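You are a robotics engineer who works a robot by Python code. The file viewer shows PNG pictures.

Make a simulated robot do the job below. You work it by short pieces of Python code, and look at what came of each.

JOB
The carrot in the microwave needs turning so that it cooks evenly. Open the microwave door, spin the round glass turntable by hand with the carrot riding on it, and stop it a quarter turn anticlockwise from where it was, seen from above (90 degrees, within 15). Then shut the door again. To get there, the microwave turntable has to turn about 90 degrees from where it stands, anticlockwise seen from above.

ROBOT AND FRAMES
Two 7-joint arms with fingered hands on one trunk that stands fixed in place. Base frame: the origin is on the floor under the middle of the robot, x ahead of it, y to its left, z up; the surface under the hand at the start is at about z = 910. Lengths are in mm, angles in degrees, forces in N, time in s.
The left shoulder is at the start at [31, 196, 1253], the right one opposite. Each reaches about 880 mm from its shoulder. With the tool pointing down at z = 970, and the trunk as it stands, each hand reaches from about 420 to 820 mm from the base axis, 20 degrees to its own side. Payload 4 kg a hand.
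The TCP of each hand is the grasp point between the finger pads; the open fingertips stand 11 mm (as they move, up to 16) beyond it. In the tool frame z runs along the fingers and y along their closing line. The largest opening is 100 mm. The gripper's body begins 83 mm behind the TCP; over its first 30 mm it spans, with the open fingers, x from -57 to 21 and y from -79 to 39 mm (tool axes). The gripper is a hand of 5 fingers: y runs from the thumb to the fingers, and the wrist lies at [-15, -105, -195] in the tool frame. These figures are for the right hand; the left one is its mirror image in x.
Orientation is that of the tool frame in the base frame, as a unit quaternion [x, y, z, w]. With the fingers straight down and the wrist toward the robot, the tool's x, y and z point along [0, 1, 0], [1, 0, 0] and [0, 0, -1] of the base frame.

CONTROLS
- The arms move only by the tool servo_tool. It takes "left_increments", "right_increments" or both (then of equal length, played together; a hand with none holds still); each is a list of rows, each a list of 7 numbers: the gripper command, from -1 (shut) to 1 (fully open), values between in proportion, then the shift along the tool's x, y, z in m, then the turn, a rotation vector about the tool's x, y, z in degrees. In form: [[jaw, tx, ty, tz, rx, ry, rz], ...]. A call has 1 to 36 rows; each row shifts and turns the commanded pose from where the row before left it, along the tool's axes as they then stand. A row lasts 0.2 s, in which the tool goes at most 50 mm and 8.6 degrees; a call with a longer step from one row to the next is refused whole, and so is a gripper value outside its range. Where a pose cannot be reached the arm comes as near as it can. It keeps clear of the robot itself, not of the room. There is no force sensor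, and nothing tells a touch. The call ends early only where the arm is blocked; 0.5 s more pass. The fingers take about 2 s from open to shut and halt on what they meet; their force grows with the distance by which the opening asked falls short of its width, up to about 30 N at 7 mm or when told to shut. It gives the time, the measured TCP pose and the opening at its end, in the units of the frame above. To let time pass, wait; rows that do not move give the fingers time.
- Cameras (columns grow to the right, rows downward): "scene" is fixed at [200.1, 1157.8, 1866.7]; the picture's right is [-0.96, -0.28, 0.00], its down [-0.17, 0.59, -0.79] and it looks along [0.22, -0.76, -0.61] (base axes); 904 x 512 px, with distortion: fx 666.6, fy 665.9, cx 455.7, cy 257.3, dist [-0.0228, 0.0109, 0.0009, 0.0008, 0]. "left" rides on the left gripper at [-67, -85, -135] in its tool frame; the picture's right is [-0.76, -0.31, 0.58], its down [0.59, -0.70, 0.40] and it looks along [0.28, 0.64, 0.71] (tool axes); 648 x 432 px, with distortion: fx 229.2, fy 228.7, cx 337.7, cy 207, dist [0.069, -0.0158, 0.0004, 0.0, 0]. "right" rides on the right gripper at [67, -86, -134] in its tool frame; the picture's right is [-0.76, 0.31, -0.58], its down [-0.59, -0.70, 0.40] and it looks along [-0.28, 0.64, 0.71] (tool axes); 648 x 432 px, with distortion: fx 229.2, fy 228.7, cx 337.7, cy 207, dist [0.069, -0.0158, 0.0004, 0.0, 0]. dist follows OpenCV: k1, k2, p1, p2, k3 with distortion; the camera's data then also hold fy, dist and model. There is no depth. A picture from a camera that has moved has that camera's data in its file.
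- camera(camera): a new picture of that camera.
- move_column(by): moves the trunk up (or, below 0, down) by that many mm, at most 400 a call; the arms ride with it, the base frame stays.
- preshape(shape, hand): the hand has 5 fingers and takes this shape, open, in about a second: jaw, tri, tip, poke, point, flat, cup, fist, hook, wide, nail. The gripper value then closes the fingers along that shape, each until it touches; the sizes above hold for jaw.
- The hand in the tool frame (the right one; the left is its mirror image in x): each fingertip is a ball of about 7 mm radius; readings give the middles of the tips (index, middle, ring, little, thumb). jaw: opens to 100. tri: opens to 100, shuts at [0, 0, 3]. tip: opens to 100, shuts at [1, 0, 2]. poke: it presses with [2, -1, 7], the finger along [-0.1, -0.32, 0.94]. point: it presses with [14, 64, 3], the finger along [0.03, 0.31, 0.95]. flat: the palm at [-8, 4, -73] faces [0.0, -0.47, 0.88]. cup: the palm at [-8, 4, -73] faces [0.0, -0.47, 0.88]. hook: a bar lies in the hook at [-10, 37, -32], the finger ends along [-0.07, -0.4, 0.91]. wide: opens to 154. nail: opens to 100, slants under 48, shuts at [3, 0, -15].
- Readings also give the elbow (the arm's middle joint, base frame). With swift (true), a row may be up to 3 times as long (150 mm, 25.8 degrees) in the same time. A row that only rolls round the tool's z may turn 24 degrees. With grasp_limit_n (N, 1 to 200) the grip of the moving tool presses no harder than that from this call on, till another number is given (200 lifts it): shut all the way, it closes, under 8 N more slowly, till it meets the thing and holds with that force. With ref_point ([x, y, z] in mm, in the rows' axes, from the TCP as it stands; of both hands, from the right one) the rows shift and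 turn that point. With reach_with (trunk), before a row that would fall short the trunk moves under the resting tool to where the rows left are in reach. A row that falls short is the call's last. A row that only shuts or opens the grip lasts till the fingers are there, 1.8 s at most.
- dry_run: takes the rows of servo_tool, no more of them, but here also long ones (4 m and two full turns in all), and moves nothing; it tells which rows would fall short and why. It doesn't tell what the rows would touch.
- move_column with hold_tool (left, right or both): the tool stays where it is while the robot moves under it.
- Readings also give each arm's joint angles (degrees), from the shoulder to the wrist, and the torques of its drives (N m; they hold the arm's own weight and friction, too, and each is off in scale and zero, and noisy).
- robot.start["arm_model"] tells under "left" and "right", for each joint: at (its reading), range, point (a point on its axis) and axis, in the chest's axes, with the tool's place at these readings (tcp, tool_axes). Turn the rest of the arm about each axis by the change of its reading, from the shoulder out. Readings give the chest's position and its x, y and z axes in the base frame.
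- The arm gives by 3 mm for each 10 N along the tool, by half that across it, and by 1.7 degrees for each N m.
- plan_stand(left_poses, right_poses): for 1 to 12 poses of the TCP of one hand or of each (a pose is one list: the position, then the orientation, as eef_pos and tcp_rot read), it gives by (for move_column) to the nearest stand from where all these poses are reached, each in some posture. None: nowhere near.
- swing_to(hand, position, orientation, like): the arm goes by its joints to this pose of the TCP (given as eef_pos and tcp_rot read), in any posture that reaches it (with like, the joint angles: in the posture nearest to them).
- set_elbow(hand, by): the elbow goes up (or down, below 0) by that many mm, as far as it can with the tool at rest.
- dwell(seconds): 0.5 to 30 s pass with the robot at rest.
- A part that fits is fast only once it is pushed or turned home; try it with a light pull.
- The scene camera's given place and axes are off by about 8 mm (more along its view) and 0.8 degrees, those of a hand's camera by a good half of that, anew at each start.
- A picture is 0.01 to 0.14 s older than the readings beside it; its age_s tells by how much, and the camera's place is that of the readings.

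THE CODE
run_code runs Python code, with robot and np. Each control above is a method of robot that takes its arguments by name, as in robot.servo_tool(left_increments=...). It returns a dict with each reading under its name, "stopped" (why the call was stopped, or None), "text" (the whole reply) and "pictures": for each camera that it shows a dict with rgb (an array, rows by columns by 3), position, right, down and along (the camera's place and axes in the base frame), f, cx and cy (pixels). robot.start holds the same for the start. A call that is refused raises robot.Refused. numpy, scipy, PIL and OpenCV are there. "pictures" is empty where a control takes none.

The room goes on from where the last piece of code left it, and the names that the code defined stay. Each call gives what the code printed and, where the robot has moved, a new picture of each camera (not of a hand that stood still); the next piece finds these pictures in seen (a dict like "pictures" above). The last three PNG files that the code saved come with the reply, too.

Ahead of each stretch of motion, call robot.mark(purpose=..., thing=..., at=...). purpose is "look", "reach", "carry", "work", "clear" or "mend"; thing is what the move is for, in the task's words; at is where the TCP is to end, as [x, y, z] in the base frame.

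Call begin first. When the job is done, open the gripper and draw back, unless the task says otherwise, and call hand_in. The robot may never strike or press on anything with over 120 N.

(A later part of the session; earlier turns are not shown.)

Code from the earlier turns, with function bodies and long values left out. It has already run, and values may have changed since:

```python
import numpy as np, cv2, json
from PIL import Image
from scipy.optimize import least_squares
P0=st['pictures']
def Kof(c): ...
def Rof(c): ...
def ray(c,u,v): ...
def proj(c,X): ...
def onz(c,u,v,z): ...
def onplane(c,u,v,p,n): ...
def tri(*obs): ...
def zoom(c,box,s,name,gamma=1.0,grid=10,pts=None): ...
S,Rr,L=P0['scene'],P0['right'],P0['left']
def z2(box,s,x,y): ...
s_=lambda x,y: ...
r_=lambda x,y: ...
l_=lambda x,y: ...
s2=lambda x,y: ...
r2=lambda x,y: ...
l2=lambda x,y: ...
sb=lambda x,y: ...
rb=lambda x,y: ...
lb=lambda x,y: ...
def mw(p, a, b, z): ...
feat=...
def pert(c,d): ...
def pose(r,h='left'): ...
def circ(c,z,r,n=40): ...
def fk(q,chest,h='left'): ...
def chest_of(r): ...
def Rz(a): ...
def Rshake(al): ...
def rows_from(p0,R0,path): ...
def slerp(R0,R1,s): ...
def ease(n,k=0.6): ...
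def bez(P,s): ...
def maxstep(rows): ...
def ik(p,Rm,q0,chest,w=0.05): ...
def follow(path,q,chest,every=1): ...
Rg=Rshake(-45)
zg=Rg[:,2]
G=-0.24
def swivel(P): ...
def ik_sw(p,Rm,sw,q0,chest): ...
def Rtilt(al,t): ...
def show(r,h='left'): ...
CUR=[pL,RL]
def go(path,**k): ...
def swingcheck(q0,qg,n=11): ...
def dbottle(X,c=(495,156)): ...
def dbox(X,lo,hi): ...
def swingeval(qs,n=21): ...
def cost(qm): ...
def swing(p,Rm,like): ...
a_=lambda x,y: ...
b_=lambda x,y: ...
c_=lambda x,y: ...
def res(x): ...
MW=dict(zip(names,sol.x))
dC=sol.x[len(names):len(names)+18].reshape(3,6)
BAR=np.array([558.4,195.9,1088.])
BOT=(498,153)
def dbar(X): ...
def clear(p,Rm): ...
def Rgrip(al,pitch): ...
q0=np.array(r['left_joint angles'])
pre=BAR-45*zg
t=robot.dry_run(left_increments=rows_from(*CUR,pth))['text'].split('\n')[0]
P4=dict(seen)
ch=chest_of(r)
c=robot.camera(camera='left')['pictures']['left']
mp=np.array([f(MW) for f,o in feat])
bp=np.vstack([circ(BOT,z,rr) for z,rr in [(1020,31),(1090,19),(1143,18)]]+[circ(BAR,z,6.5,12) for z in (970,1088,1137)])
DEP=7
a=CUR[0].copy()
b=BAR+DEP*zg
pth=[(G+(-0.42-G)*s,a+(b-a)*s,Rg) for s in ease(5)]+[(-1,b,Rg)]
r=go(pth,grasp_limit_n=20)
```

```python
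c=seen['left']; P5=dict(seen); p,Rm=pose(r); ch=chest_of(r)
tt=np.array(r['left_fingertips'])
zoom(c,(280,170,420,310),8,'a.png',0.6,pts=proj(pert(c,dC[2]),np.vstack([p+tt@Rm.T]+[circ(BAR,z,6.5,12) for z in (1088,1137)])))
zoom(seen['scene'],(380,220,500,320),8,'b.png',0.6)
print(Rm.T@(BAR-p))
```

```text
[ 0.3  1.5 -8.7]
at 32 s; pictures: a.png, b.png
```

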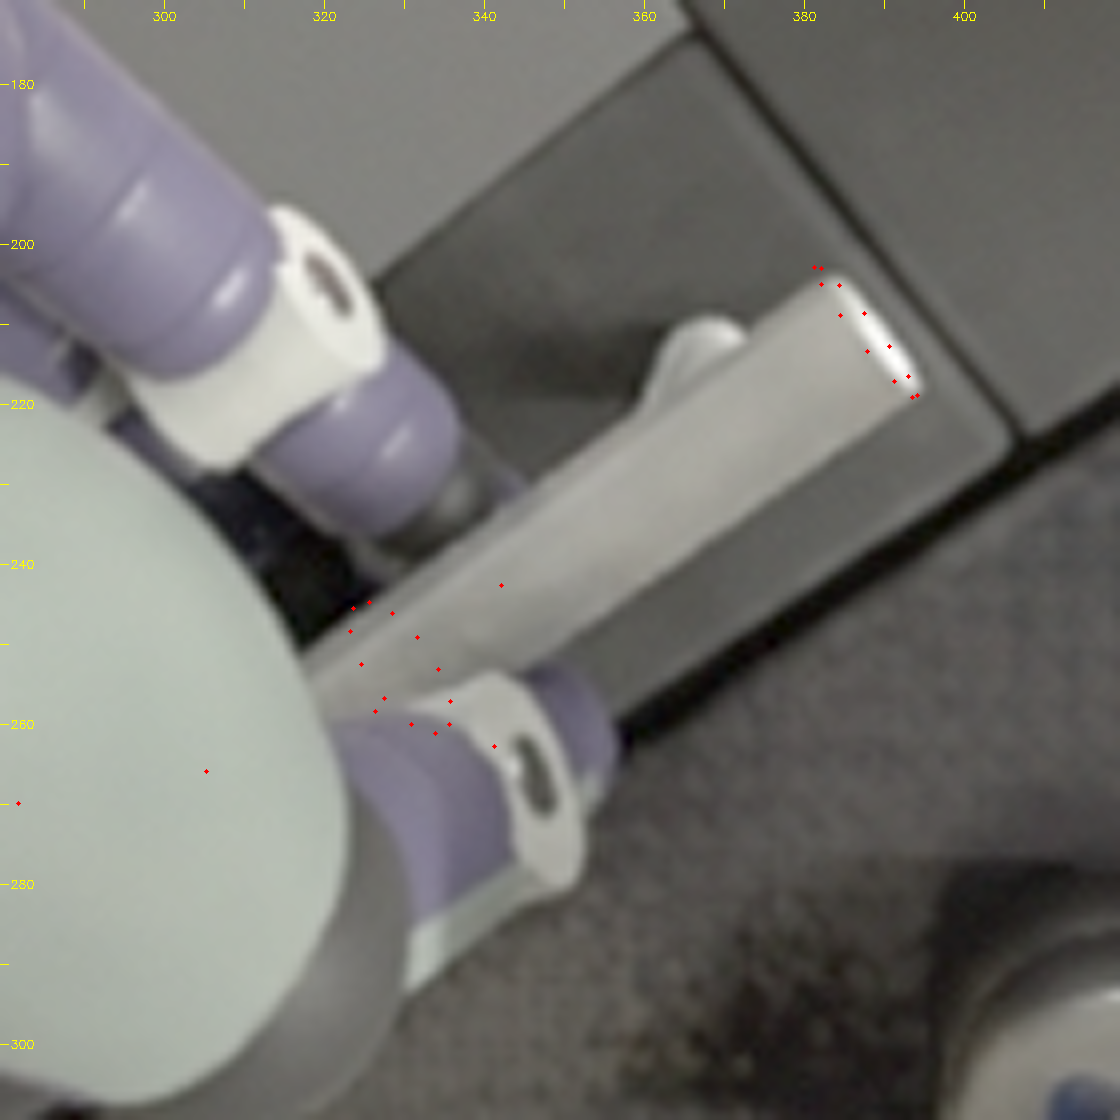

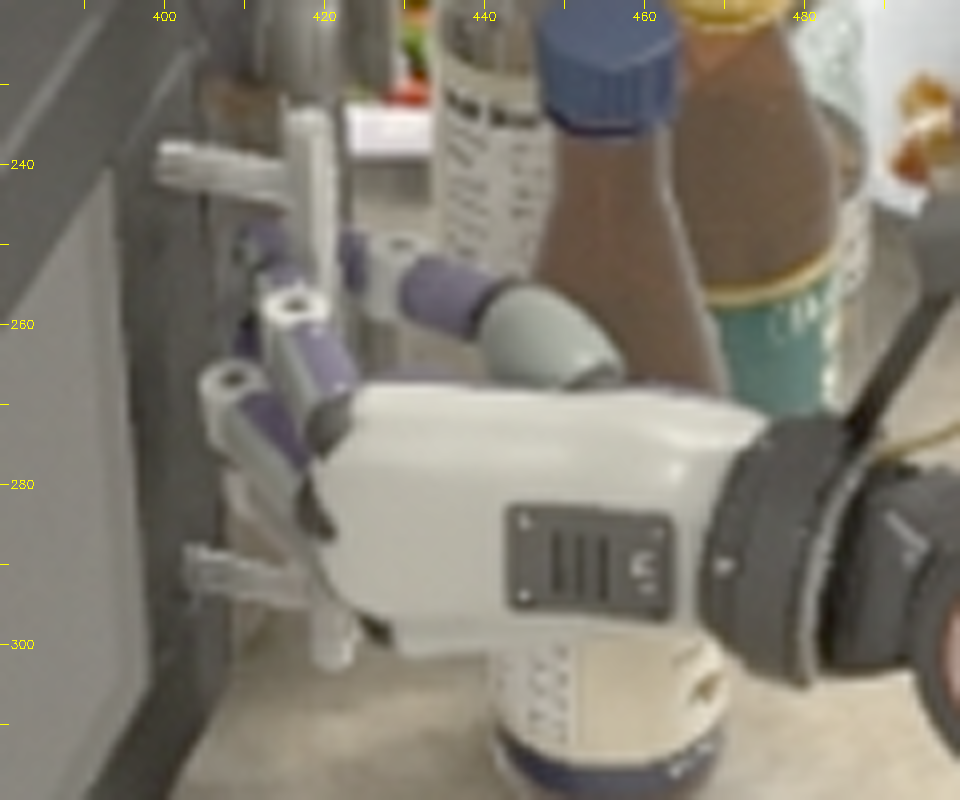

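```python
H0=np.array([616,508,1088.])
def barat(t,H): return H+Rz(-t)@(BAR-H)
pth=[(-1,barat(t,H0)+DEP*zg,Rg) for t in (0.7,1.8,3.3,5.2,7.5,10,13,16,19,22,24.5,26)]
print([round(clear(p,Rm)[0]) for g,p,Rm in pth])
follow(pth,r['left_joint angles'],ch,4)
t=robot.dry_run(left_increments=rows_from(*CUR,pth))['text'].split('\n')[0]; print(t)
if t.startswith('every'):
    robot.mark(purpose='work',thing='microwave door',at=[float(x) for x in pth[-1][1]])
    r=go(pth); ch=chest_of(r)
```

```text
[10, 7, 4, 3, 1, 4, 15, 30, 45, 61, 75, 83]
0 [ 560.  192. 1088.] [  5.  29.  -7. 125.   3. -33. 117.] e 0.0 elb [ 78. 359. 939.] wr [ 347.  255. 1073.]
4 [ 523.  201. 1088.] [ -2.  31.  -3. 131.   3. -33. 117.] e 0.0 elb [ 40. 369. 942.] wr [ 311.  265. 1073.]
8 [ 465.  227. 1088.] [-16.  34.   6. 138.   6. -29. 119.] e 0.0 elb [-28. 389. 961.] wr [ 253.  290. 1073.]
11 [ 432.  248. 1088.] [-26.  35.  14. 141.   8. -24. 120.] e 0.0 elb [-72. 401. 982.] wr [ 220.  311. 1073.]
every row is in reach
stopped None t 35.4 pos [429.2, 240.6, 1087.8] w 0.5 
 q [-26.0, 35.4, 13.3, 142.1, 7.1, -24.4, 121.0] elb [-72.2, 402.7, 983.2] 
 tau [5.29, 4.9, 14.42, 2.17, -0.99, -0.58, 0.32] 
 tips [[-5.1, 5.8, 2.1], [11.3, 3.6, 2.7], [27.2, 6.5, -1.3], [43.4, 10.1, -11.0], [0.2, -5.6, 2.2]] chest [12.3, -1.1, 1240.5]
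 err [-3.2 -7.2 -0.2] [-0.12, 0.14, -0.41]
at 35 s; pictures: scene, left
```

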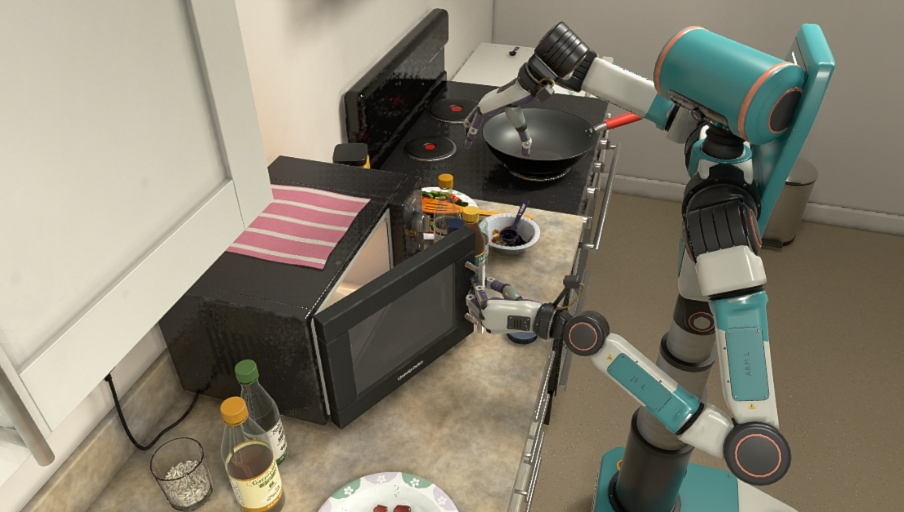

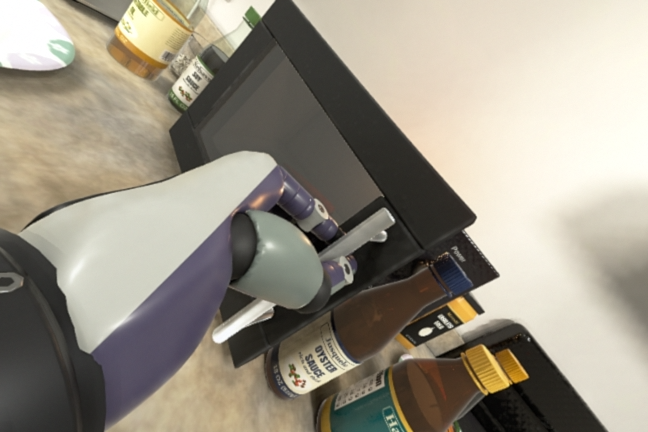

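```python
P6=dict(seen); p,Rm=pose(r)
zoom(seen['scene'],(290,200,510,440),5,'a.png',0.6)
c=seen['left']
bp=np.vstack([circ(BOT,z,rr) for z,rr in [(918,31),(1020,31),(1090,19),(1146,18)]])
zoom(c,(200,170,520,420),4,'b.png',0.6,pts=proj(pert(c,dC[2]),bp))
cr=robot.camera(camera='right')['pictures']['right']; P6['right']=cr
Image.fromarray(np.hstack([P0['right']['rgb'][:,:400],cr['rgb'][:,:400]])).resize((1600,864),Image.LANCZOS).save('c.png')
```

```text
at 35 s; pictures: a.png, b.png, c.png
```

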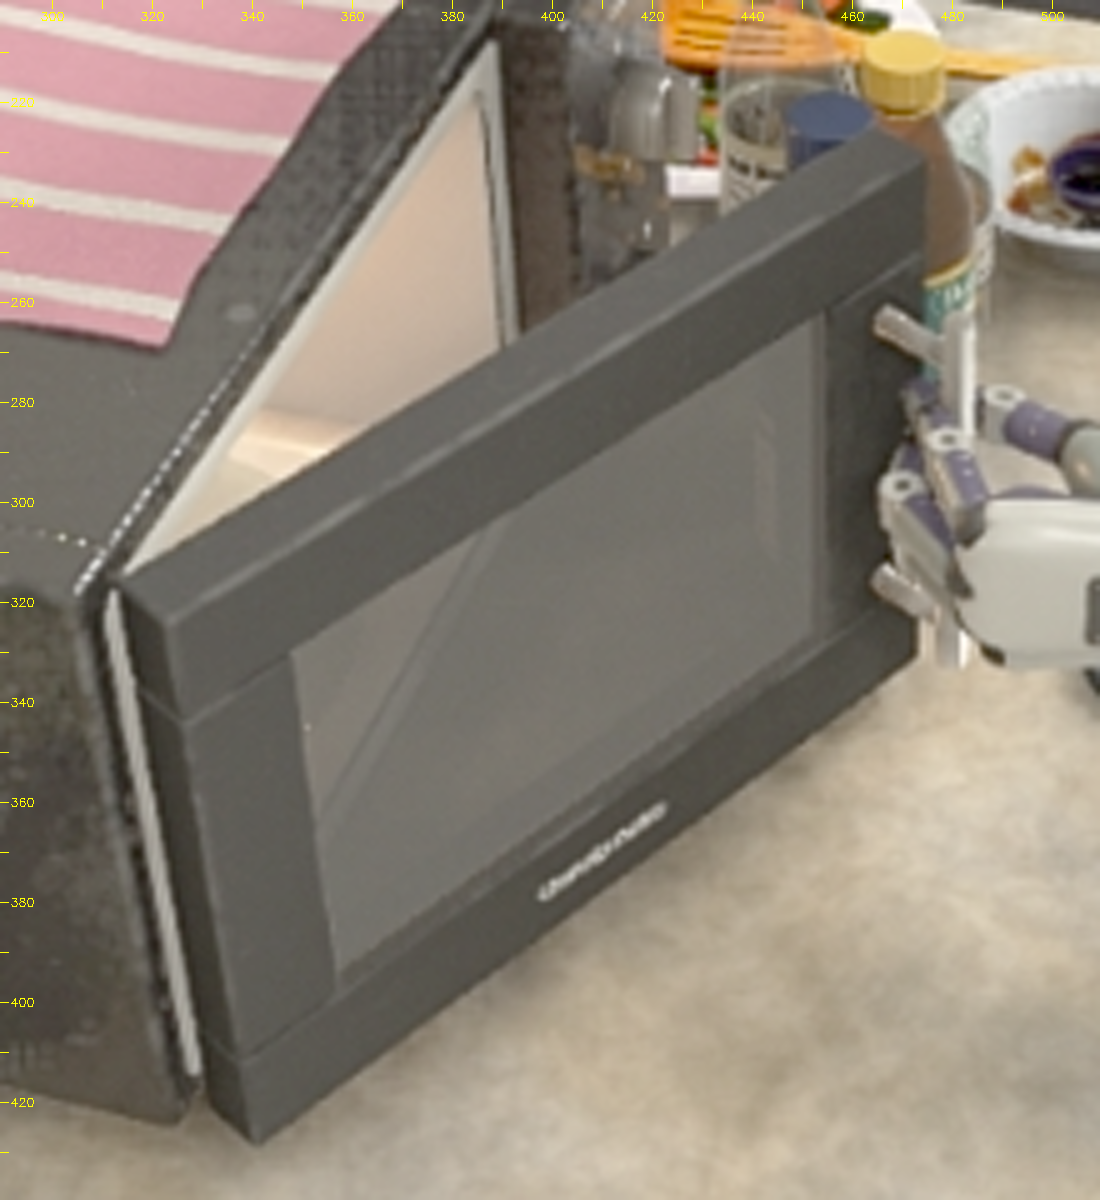

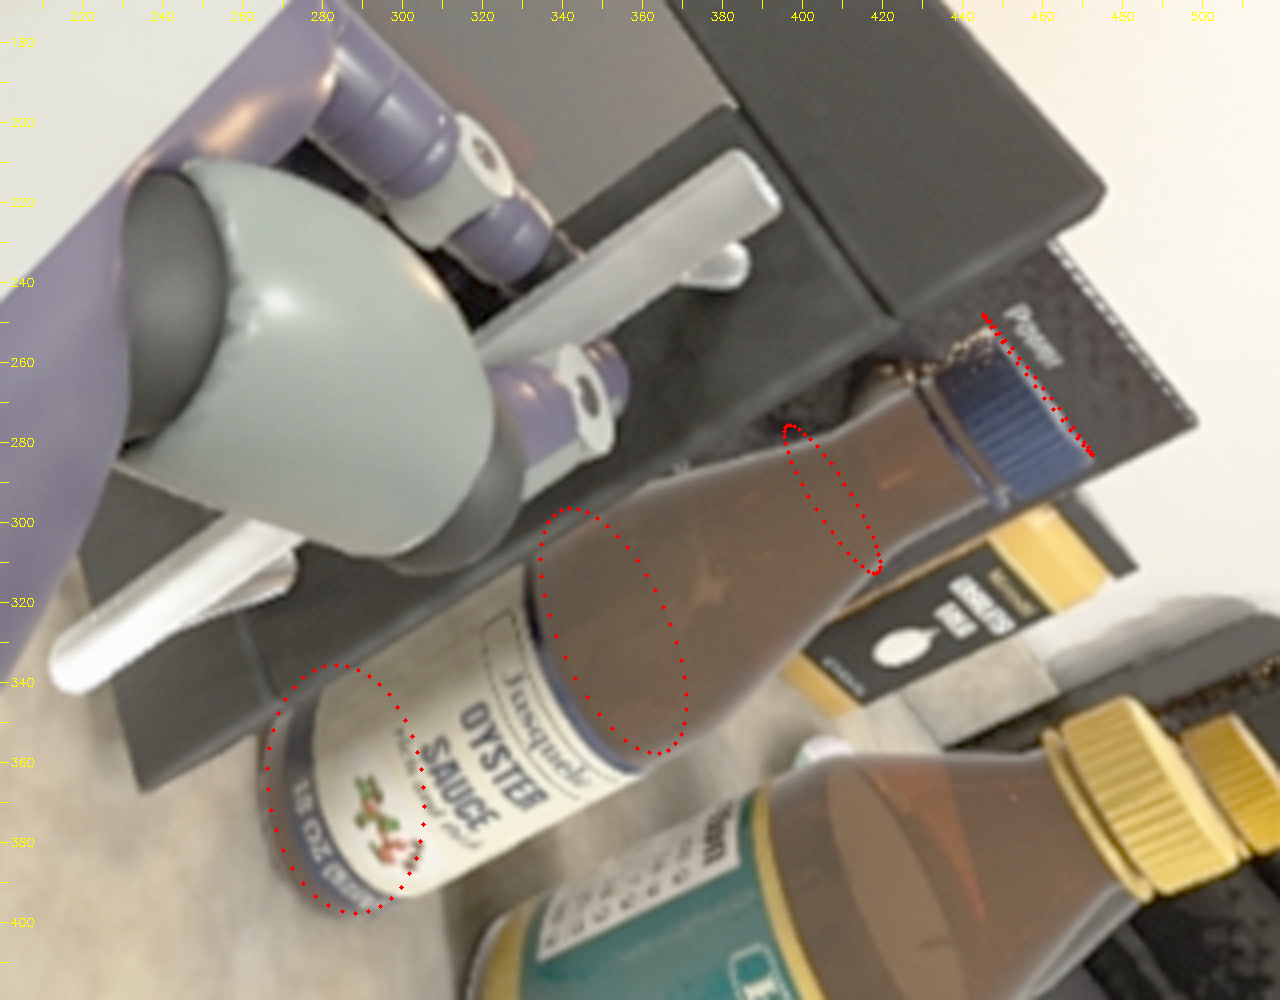

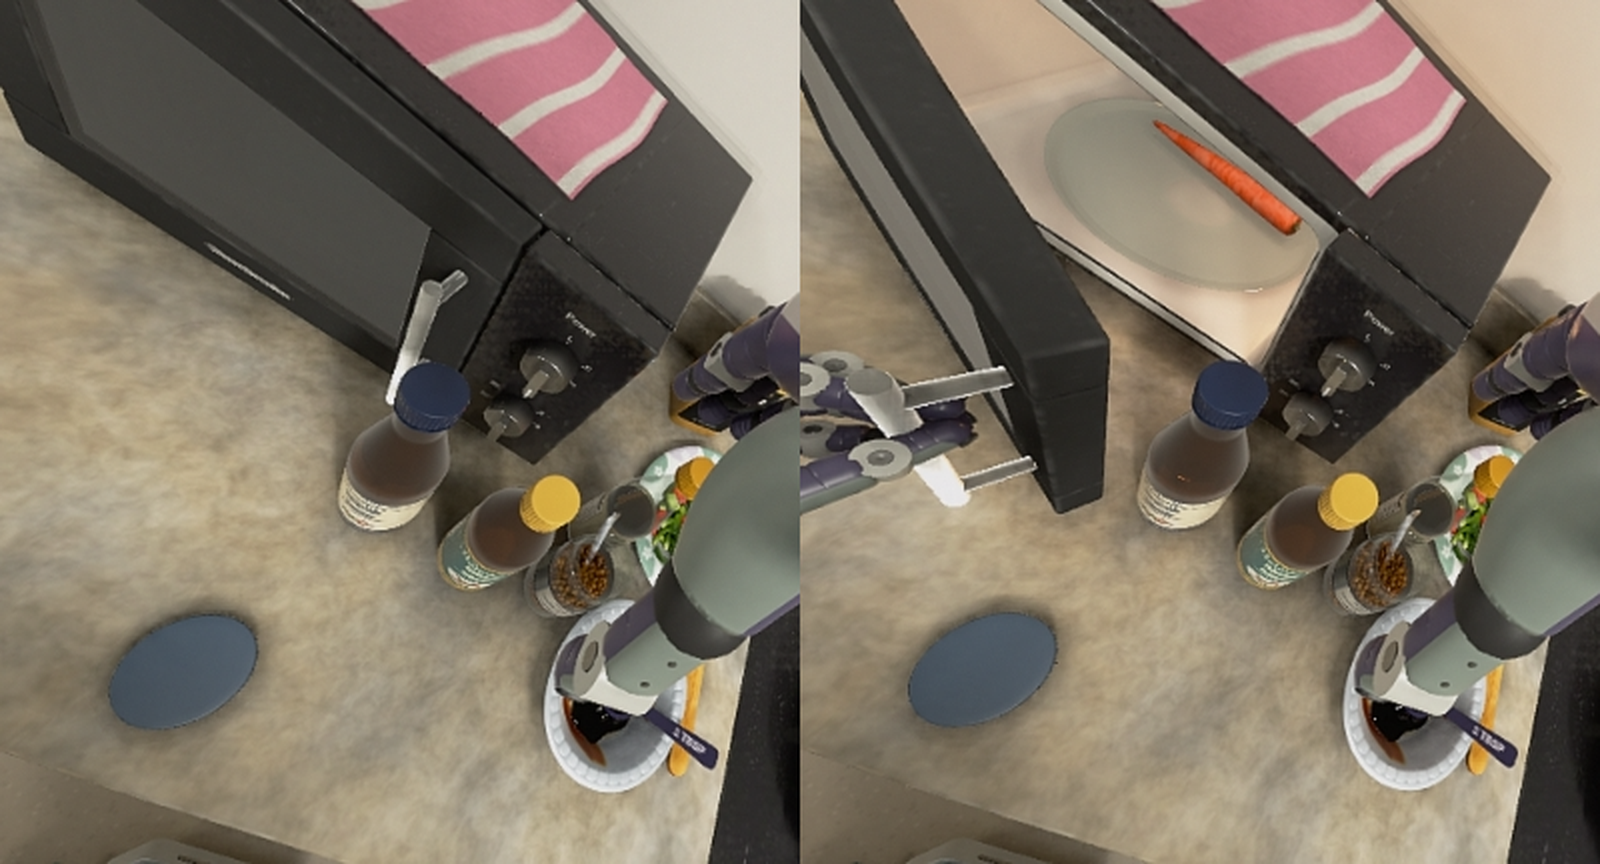

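```python
tt=np.array(r['left_fingertips'])
print(robot.dry_run(left_increments=[[-1,0,0,0,0,0,0]])['text'])
print('cmd',CUR[0]+tt@CUR[1].T,'\nmeas',p+tt@Rm.T)
Sc=pert(S,dC[0]); Rc=pert(P6['right'],dC[1])
sa=lambda x,y:z2((290,200),5,x,y)
for n,(x,y),z in (('FL top',(172,622),1177.4),('FL bot',(257,1144),930.5),('BL top',(119,579),1177.4),('FR top',(924,158),1177.4),('FR bot',(918,655),930.5)): print(n,onz(Sc,*sa(x,y),z))
print('before',onz(Sc,*sb(779,181)[1:],1177.4),onz(Sc,*sb(846,597)[1:],930.5))
H=np.array([599.5,508.5,1088.])
ths=np.array([27.5,30,33.5,37.5,42,46.5,51,55.5,60,64.5,69,73.5,78,82,85.5,88,89])
als=np.interp(ths,[26,48,89],[-45,-58,-58])
pth=[(-1,barat(t,H)+(DEP+1)*Rshake(a)[:,2]-1.0*Rshake(a)[:,1],Rshake(a)) for t,a in zip(ths,als)]
print(maxstep(rows_from(*CUR,pth)))
q=follow(pth,r['left_joint angles'],ch,2)
print(robot.dry_run(left_increments=rows_from(*CUR,pth))['text'])
zoom(P6['right'],(60,30,300,200),5,'a.png',0.8)
```

```text
every row is in reach
left fingertips at the last pose, as now bent (base frame): [[438.0, 251.0, 1093.0], [437.0, 249.0, 1077.0], [437.0, 253.0, 1061.0], [432.0, 263.0, 1045.0], [430.0, 242.0, 1088.0]]
cmd [[ 437.9  250.4 1093.1]
 [ 436.8  248.4 1076.7]
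 [ 436.   253.3 1060.8]
 [ 431.7  262.7 1044.6]
 [ 430.   242.3 1087.8]] 
meas [[ 434.8  243.2 1092.9]
 [ 433.6  241.2 1076.5]
 [ 432.9  246.  1060.6]
 [ 428.6  255.4 1044.4]
 [ 426.8  235.1 1087.6]]
FL top [ 599.   507.1 1177.4]
FL bot [599.6 507.7 930.5]
BL top [ 622.8  494.2 1177.4]
FR top [ 443.9  211.4 1177.4]
FR bot [442.8 209.3 930.5]
before [ 597.7  508.7 1177.4] [599.1 508.5 930.5]
(np.float64(24.8), np.float64(2.7))
0 [ 424.  244. 1088.] [-28.  36.  14. 142.   8. -23. 121.] e 0.0 elb [-81. 403. 989.] wr [ 212.  311. 1073.]
2 [ 397.  264. 1088.] [-39.  41.  23. 142.  13. -13. 123.] e 0.0 elb [-114.  429. 1033.] wr [ 190.  343. 1073.]
4 [ 364.  297. 1088.] [-56.  46.  36. 138.  17.   3. 127.] e 0.0 elb [-146.  456. 1103.] wr [ 165.  394. 1073.]
6 [ 334.  336. 1088.] [-66.  45.  46. 133.   1.  17. 147.] e 0.2 elb [-170.  455. 1138.] wr [ 142.  446. 1073.]
8 [ 312.  380. 1088.] [-66.  41.  51. 127. -11.  27. 162.] e 0.0 elb [-189.  436. 1132.] wr [ 119.  490. 1073.]
10 [ 296.  428. 1088.] [-66.  40.  55. 119. -12.  36. 165.] e 0.0 elb [-191.  435. 1133.] wr [ 104.  537. 1073.]
12 [ 289.  476. 1088.] [-66.  42.  58. 110. -11.  44. 166.] e 0.0 elb [-182.  444. 1137.] wr [  96.  586. 1073.]
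14 [ 288.  518. 1088.] [-64.  45.  59. 101. -10.  49. 167.] e 0.0 elb [-166.  458. 1138.] wr [  95.  627. 1073.]
16 [ 290.  537. 1088.] [-63.  47.  59.  96.  -9.  52. 167.] e 0.0 elb [-156.  465. 1139.] wr [  97.  646. 1073.]
every row is in reach
left fingertips at the last pose, as now bent (base frame): [[296.0, 538.0, 1093.0], [294.0, 537.0, 1077.0], [295.0, 542.0, 1061.0], [292.0, 552.0, 1045.0], [286.0, 532.0, 1088.0]]
at 35 s; pictures: scene, a.png
```

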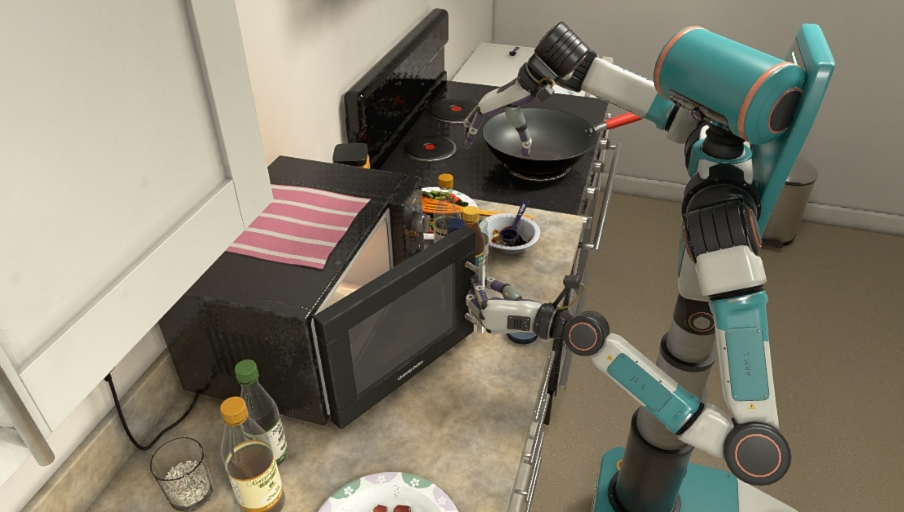

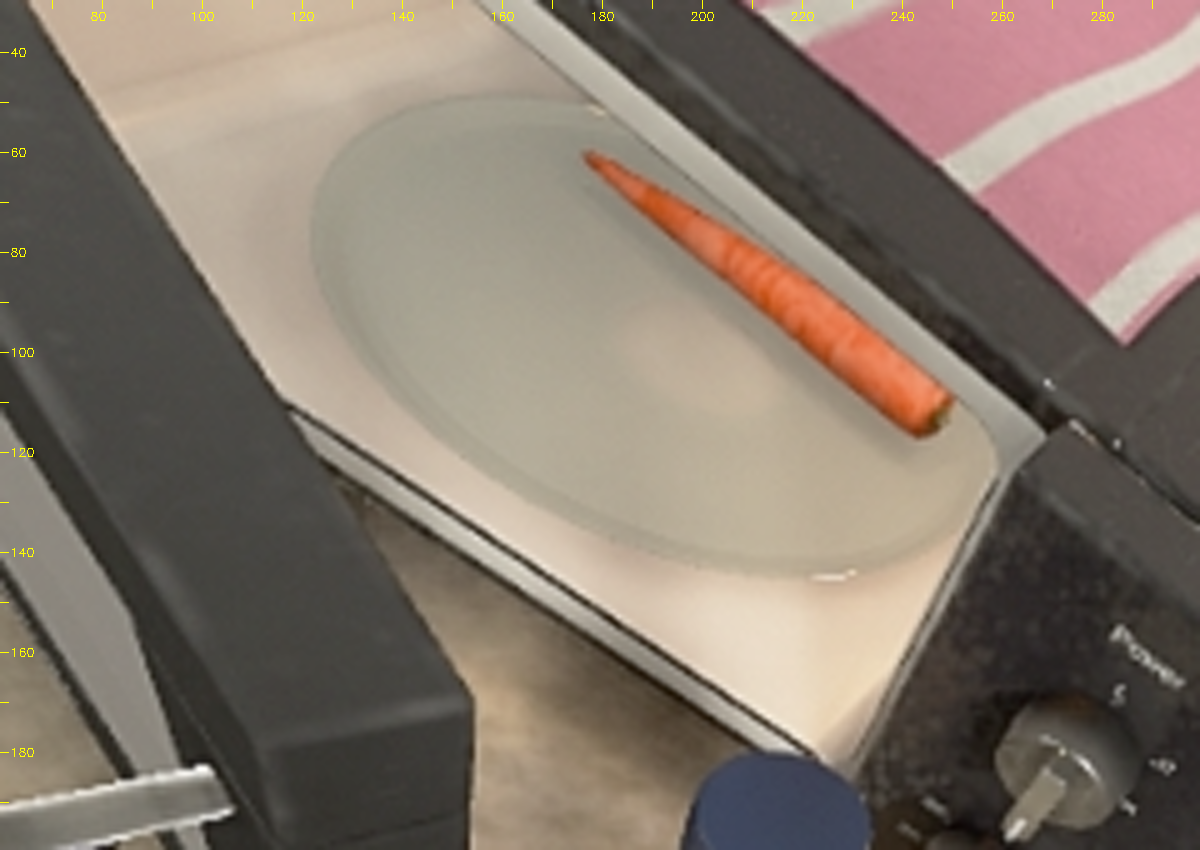

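```python
qnow=np.array(r['left_joint angles']); print(swivel(fk(qnow,ch)[2]))
def mkpull(aend):
    als=np.interp(ths,[26,60,89],[-45,aend,aend])
    return [(-1,barat(t,H)+(DEP+1)*Rshake(a)[:,2]-1.0*Rshake(a)[:,1],Rshake(a)) for t,a in zip(ths,als)]
for sw,aend in ((32,-50),(25,-50),(18,-50)):
    q=qnow
    for s_w in np.linspace(45,sw,4): q,e=ik_sw(CUR[0],CUR[1],s_w,q,ch)
    print('sw',sw,np.round(q),fk(q,ch)[2][3])
    pl=mkpull(aend); q=follow(pl,q,ch,4)
    pe,Re=pl[-1][1],pl[-1][2]
    Rp=Rtilt(5,35)
    out=[(0,bez([pe-28*Re[:,2],[200,570,1088],[190,430,1085],[300,400,1070],[520,385,1030]],s),slerp(Re,Rp,np.clip((s-.2)/.7,0,1))) for s in np.linspace(0,1,21)]
    q=follow(out,q,ch,4)
```

```text
49.79511686660993
sw 32 [-21.  20.  19. 141.  36. -31.  85.] [-66.6 320.8 935. ]
0 [ 424.  244. 1088.] [-22.  19.  19. 143.  36. -30.  85.] e 0.0 elb [-76. 319. 937.] wr [ 212.  308. 1073.]
4 [ 364.  297. 1088.] [-47.  33.  33. 142.  53. -10.  84.] e 0.0 elb [-160.  398. 1039.] wr [ 155.  369. 1073.]
8 [ 313.  381. 1088.] [-66.  37.  50. 132.  -8.  18. 157.] e 0.1 elb [-204.  419. 1126.] wr [ 107.  463. 1073.]
12 [ 290.  477. 1088.] [-66.  38.  58. 116. -11.  34. 165.] e 0.0 elb [-200.  425. 1130.] wr [  84.  559. 1073.]
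16 [ 291.  537. 1088.] [-64.  43.  60. 103. -10.  42. 166.] e 0.0 elb [-177.  447. 1133.] wr [  85.  619. 1073.]
0 [ 273.  559. 1088.] [-65.  43.  61.  99.  -9.  47. 167.] e 0.0 elb [-178.  447. 1136.] wr [  67.  641. 1073.]
4 [ 231.  539. 1087.] [-66.  35.  63. 103. -13.  50. 169.] e 0.0 elb [-210.  414. 1130.] wr [  25.  621. 1072.]
8 [ 230.  489. 1083.] [-66.  28.  69. 118. -33.  43. 164.] e 0.0 elb [-234.  381. 1123.] wr [  24.  568. 1112.]
12 [ 274.  439. 1073.] [-66.  29.  68. 133. -64.  28. 171.] e 0.0 elb [-229.  388. 1125.] wr [  71.  495. 1142.]
16 [ 371.  403. 1056.] [-66.  49.  57. 132. -88.  11. 172.] e 36.0 elb [-155.  469. 1149.] wr [ 162.  470. 1126.]
20 [ 520.  385. 1030.] [  10.   14.   28.  124. -151.   66.  169.] e 0.0 elb [101. 294. 918.] wr [ 321.  383. 1129.]
sw 25 [-18.  14.  21. 141.  42. -35.  75.] [-58.7 287.9 921.1]
0 [ 424.  244. 1088.] [-20.  13.  21. 143.  42. -34.  75.] e 0.0 elb [-69. 286. 923.] wr [ 212.  308. 1073.]
4 [ 364.  297. 1088.] [-42.  27.  34. 142.  68. -17.  67.] e 0.1 elb [-157.  367. 1009.] wr [ 155.  369. 1073.]
8 [ 313.  381. 1088.] [-41.  19.  54. 132. 113. -38.  29.] e 0.0 elb [-173.  330.  999.] wr [ 107.  463. 1073.]
12 [ 290.  477. 1088.] [-38.  24.  63. 116. 124. -51.  22.] e 0.0 elb [-153.  359. 1000.] wr [  84.  559. 1073.]
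16 [ 291.  537. 1088.] [-35.  30.  66. 103. 127. -57.  19.] e 0.0 elb [-128.  392. 1007.] wr [  85.  619. 1073.]
0 [ 273.  559. 1088.] [-35.  31.  68.  99. 129. -61.  17.] e 0.0 elb [-128.  397. 1012.] wr [  67.  641. 1073.]
4 [ 231.  539. 1087.] [-39.  25.  72. 103. 131. -64.  17.] e 0.0 elb [-157.  367. 1009.] wr [  25.  621. 1072.]
8 [ 230.  489. 1083.] [-41.  21.  75. 118. 120. -61.   6.] e 0.0 elb [-178.  343. 1011.] wr [  24.  568. 1112.]
12 [ 274.  439. 1073.] [-42.  21.  70. 133.  99. -52.   3.] e 0.0 elb [-178.  344. 1011.] wr [  71.  495. 1142.]
16 [ 371.  403. 1056.] [-30.  31.  50. 141.  56. -51.  13.] e 0.0 elb [-104.  390.  991.] wr [ 170.  423. 1150.]
20 [ 520.  385. 1030.] [ -0.  36.  18. 124.  28. -54.  14.] e 0.0 elb [ 48. 405. 968.] wr [ 321.  383. 1129.]
sw 18 [-16.   8.  24. 141.  47. -40.  67.] [-47.7 254.7 910.4]
0 [ 424.  244. 1088.] [-18.   7.  24. 143.  47. -39.  67.] e 0.0 elb [-58. 252. 913.] wr [ 212.  308. 1073.]
4 [ 364.  297. 1088.] [-33.  16.  37. 142.  75. -31.  55.] e 0.0 elb [-137.  309.  963.] wr [ 155.  369. 1073.]
8 [ 313.  381. 1088.] [-36.  15.  55. 132. 108. -44.  33.] e 0.0 elb [-155.  311.  975.] wr [ 107.  463. 1073.]
12 [ 290.  477. 1088.] [-33.  22.  65. 116. 119. -55.  25.] e 0.0 elb [-137.  348.  982.] wr [  84.  559. 1073.]
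16 [ 291.  537. 1088.] [-30.  29.  67. 103. 123. -61.  22.] e 0.0 elb [-114.  384.  992.] wr [  85.  619. 1073.]
0 [ 273.  559. 1088.] [-31.  30.  70.  99. 125. -65.  20.] e 0.0 elb [-114.  390.  997.] wr [  67.  641. 1073.]
4 [ 231.  539. 1087.] [-34.  24.  74. 103. 127. -68.  20.] e 0.0 elb [-142.  362.  994.] wr [  25.  621. 1072.]
8 [ 230.  489. 1083.] [-37.  19.  77. 118. 116. -66.   8.] e 0.0 elb [-161.  338.  993.] wr [  24.  568. 1112.]
12 [ 274.  439. 1073.] [-37.  19.  71. 133.  96. -58.   3.] e 0.0 elb [-159.  335.  990.] wr [  71.  495. 1142.]
16 [ 371.  403. 1056.] [-26.  28.  50. 141.  57. -55.   9.] e 0.0 elb [-90. 375. 973.] wr [ 170.  422. 1150.]
20 [ 520.  385. 1030.] [  1.  32.  19. 124.  28. -56.  10.] e 0.0 elb [ 55. 388. 956.] wr [ 321.  383. 1129.]
at 35 s; pictures: none, as the robot has not moved
```

```python
robot.mark(purpose='work',thing='microwave door',at=[291,537,1088])
r=robot.set_elbow(hand='left',by=-70); show(r); ch=chest_of(r)
print(robot.dry_run(left_increments=[[-1,0,0,0,0,0,0]])['text']); print(CUR[0]+np.array(r['left_fingertips'])@CUR[1].T)
als=np.interp(ths,[26,38,89],[-45,-51,-51])
pl=[(-1,barat(t,H)+(DEP+1)*Rshake(a)[:,2]-1.0*Rshake(a)[:,1],Rshake(a)) for t,a in zip(ths,als)]
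q=follow(pl,r['left_joint angles'],ch,2)
print(robot.dry_run(left_increments=rows_from(*CUR,pl))['text'])
```

```text
stopped None t 36.8 pos [429.6, 240.8, 1087.8] w 0.1 
 q [-18.4, 12.9, 20.8, 142.0, 41.7, -35.8, 74.5] elb [-57.9, 281.5, 920.0] 
 tau [5.66, 3.47, 11.48, 4.56, -1.21, 2.15, 0.35] 
 tips [[-5.1, 5.8, 2.1], [10.9, 2.8, 1.8], [27.2, 6.5, -1.3], [42.2, 8.8, -12.3], [0.2, -5.6, 2.2]] chest [11.4, -1.5, 1240.3]
every row is in reach
left fingertips at the last pose, as now bent (base frame): [[438.0, 251.0, 1093.0], [436.0, 249.0, 1077.0], [437.0, 253.0, 1061.0], [430.0, 263.0, 1046.0], [430.0, 242.0, 1088.0]]
[[ 437.9  250.4 1093.1]
 [ 435.6  248.5 1077.1]
 [ 436.   253.3 1060.8]
 [ 429.9  262.7 1045.8]
 [ 430.   242.3 1087.8]]
0 [ 424.  244. 1088.] [-20.  14.  22. 142.  44. -35.  74.] e 0.0 elb [-68. 288. 924.] wr [ 212.  310. 1073.]
2 [ 397.  264. 1088.] [-29.  22.  27. 142.  56. -28.  71.] e 0.0 elb [-107.  334.  957.] wr [ 190.  341. 1073.]
4 [ 364.  297. 1088.] [-41.  29.  35. 140.  82. -19.  54.] e 0.1 elb [-153.  376. 1012.] wr [ 160.  382. 1073.]
6 [ 335.  337. 1088.] [-41.  22.  46. 137. 103. -30.  36.] e 0.0 elb [-169.  342. 1001.] wr [ 130.  422. 1073.]
8 [ 312.  381. 1088.] [-40.  19.  54. 131. 114. -39.  29.] e 0.0 elb [-170.  332.  996.] wr [ 108.  466. 1073.]
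10 [ 297.  428. 1088.] [-39.  21.  60. 124. 120. -47.  25.] e 0.0 elb [-163.  341.  996.] wr [  93.  513. 1073.]
12 [ 289.  477. 1088.] [-37.  24.  63. 115. 124. -52.  22.] e 0.0 elb [-150.  361.  999.] wr [  85.  562. 1073.]
14 [ 289.  518. 1088.] [-35.  28.  65. 106. 127. -57.  20.] e 0.0 elb [-134.  383. 1004.] wr [  84.  603. 1073.]
16 [ 290.  537. 1088.] [-34.  31.  65. 102. 128. -58.  19.] e 0.0 elb [-125.  394. 1007.] wr [  86.  623. 1073.]
every row is in reach
left fingertips at the last pose, as now bent (base frame): [[297.0, 540.0, 1093.0], [294.0, 538.0, 1077.0], [295.0, 542.0, 1061.0], [290.0, 552.0, 1046.0], [287.0, 532.0, 1088.0]]
at 37 s; pictures: scene
```

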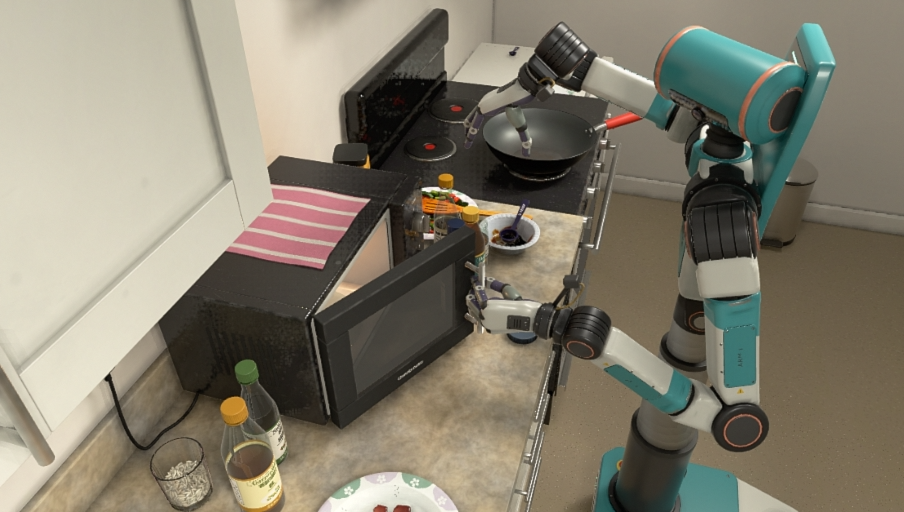

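```python
r=go(pl); ch=chest_of(r); P7=dict(seen)
cr=robot.camera(camera='right')['pictures']['right']; P7['right']=cr
zoom(cr,(0,0,300,220),4,'a.png',0.8)
```

```text
stopped None t 40.7 pos [293.2, 538.2, 1089.3] w 1.4 
 q [-37.1, 31.9, 64.7, 102.4, 131.4, -56.1, 16.0] elb [-132.9, 402.7, 1020.2] 
 tau [-5.24, 7.49, 11.31, 6.39, 0.8, 0.23, 0.1] 
 tips [[-4.7, 10.0, 2.9], [10.9, 2.8, 1.8], [27.2, 6.5, -1.3], [41.1, 11.9, -11.2], [0.0, 1.6, -0.6]] chest [13.0, 0.8, 1240.5]
 err [2.7 0.9 1.3] [0.15, -0.43, -0.25]
at 41 s; pictures: scene, left, a.png
```

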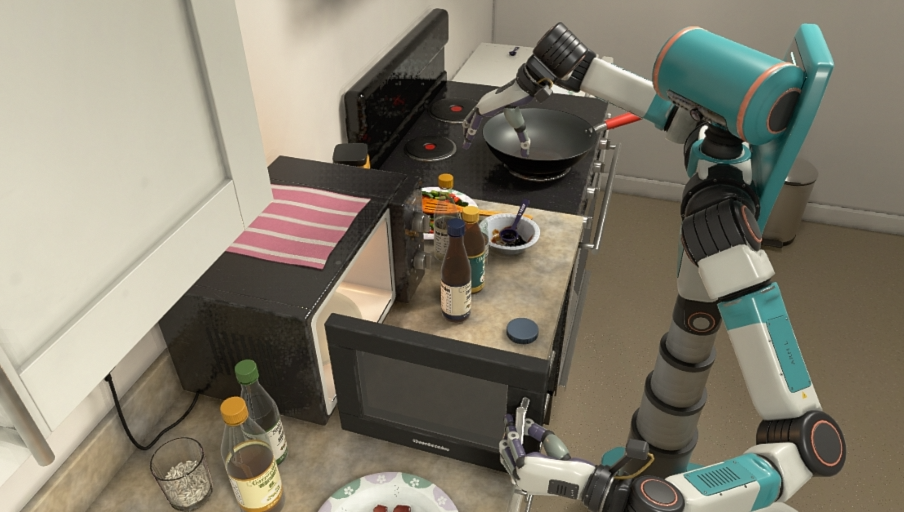

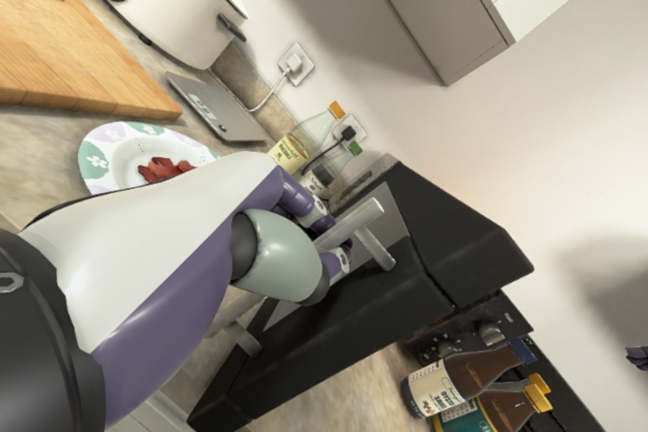

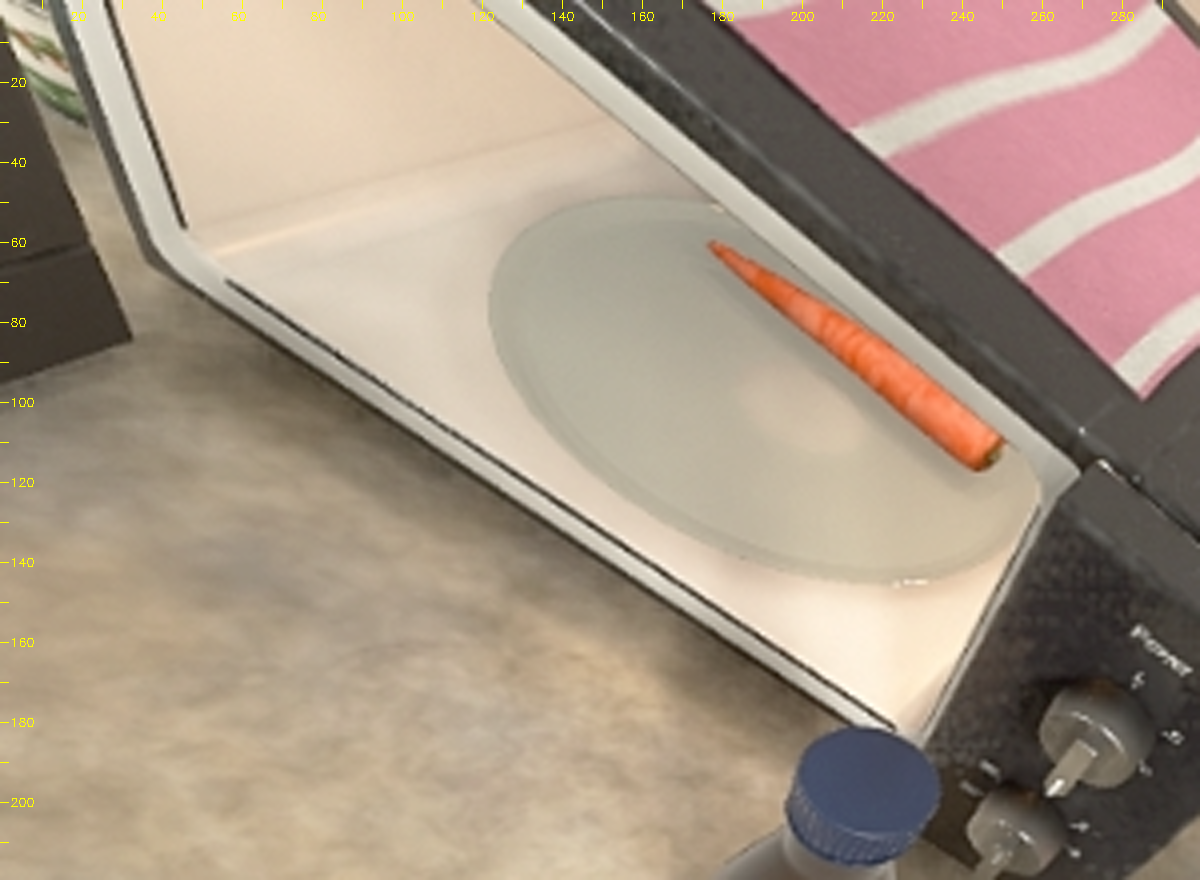

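```python
zoom(P7['scene'],(300,200,430,420),5,'a.png',1.2)
zoom(P7['scene'],(470,330,600,500),6,'b.png',0.7)
Rc=pert(P7['right'],dC[1])
ra=lambda x,y:z2((0,0),4,x,y)
for n,(x,y) in {'cavity BL':(205,252),'cavity TR':(1045,487),'cavity BR':(905,718),'body BL':(140,262),'top edge':(530,0),'top edge2':(800,270)}.items():
    print(n,onplane(Rc,*ra(x,y),[625,400,0],[1,0,0]))
rim=[(489,300),(500,255),(540,215),(600,198),(660,197),(495,345),(520,400),(570,462),(640,515),(720,552),(800,574),(880,583),(950,575),(1000,555),(1030,522),(1037,487)]
def fitc(X):
    s=least_squares(lambda v:np.hypot(X[:,0]-v[0],X[:,1]-v[1])-v[2],[770,340,120]); return s.x,np.abs(s.fun).max()
for z in (950,960,970,980):
    X=np.array([onz(Rc,*ra(*q),z) for q in rim]); print(z,*fitc(X),'carrot',onz(Rc,*ra(711,245),z+3),onz(Rc,*ra(990,455),z+10))
```

```text
cavity BL [625.  477.9 967. ]
cavity TR [ 625.   179.  1153.2]
cavity BR [625.  187.9 971.8]
body BL [625.  509.5 932.5]
top edge [ 625.   347.6 1172.5]
top edge2 [ 625.   269.1 1158.8]
950 [775.6 342.5 124.8] 2.3831701511213197 carrot [815.3 424.9 953. ] [818.4 259.  960. ]
960 [766.5 337.6 122. ] 2.3306686505543013 carrot [805.3 418.1 963. ] [808.1 255.8 970. ]
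970 [757.5 332.6 119.3] 2.2781672811709512 carrot [795.2 411.3 973. ] [797.8 252.6 980. ]
980 [748.4 327.7 116.5] 2.225665808887541 carrot [785.2 404.4 983. ] [787.6 249.5 990. ]
at 41 s; pictures: a.png, b.png
```

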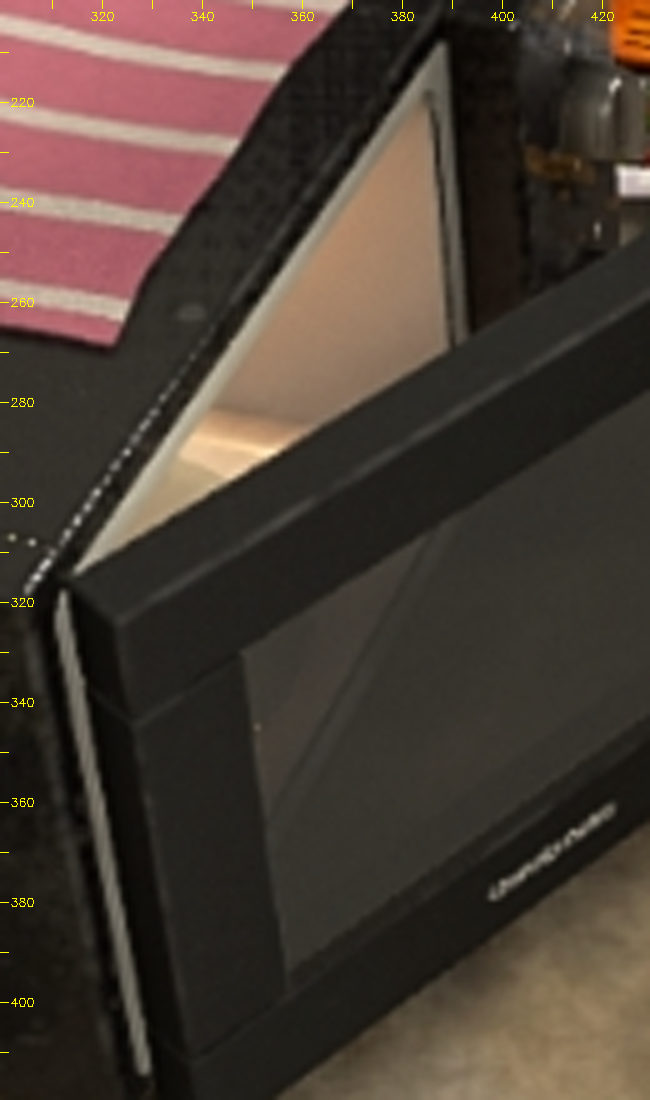

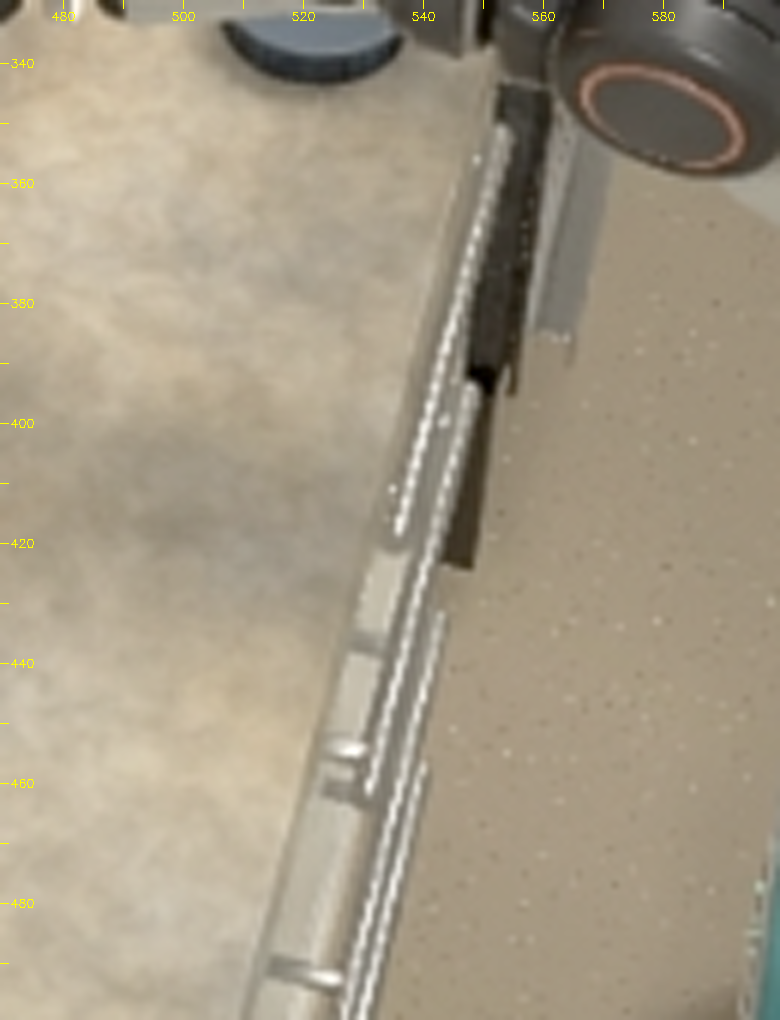

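```python
P7['scene']=seen['scene']; P7['left']=seen['left']
zoom(P7['scene'],(300,200,430,420),5,'a.png',1.2)
zoom(P7['scene'],(470,330,600,500),6,'b.png',0.7)
```

```text
at 41 s; pictures: a.png, b.png
```

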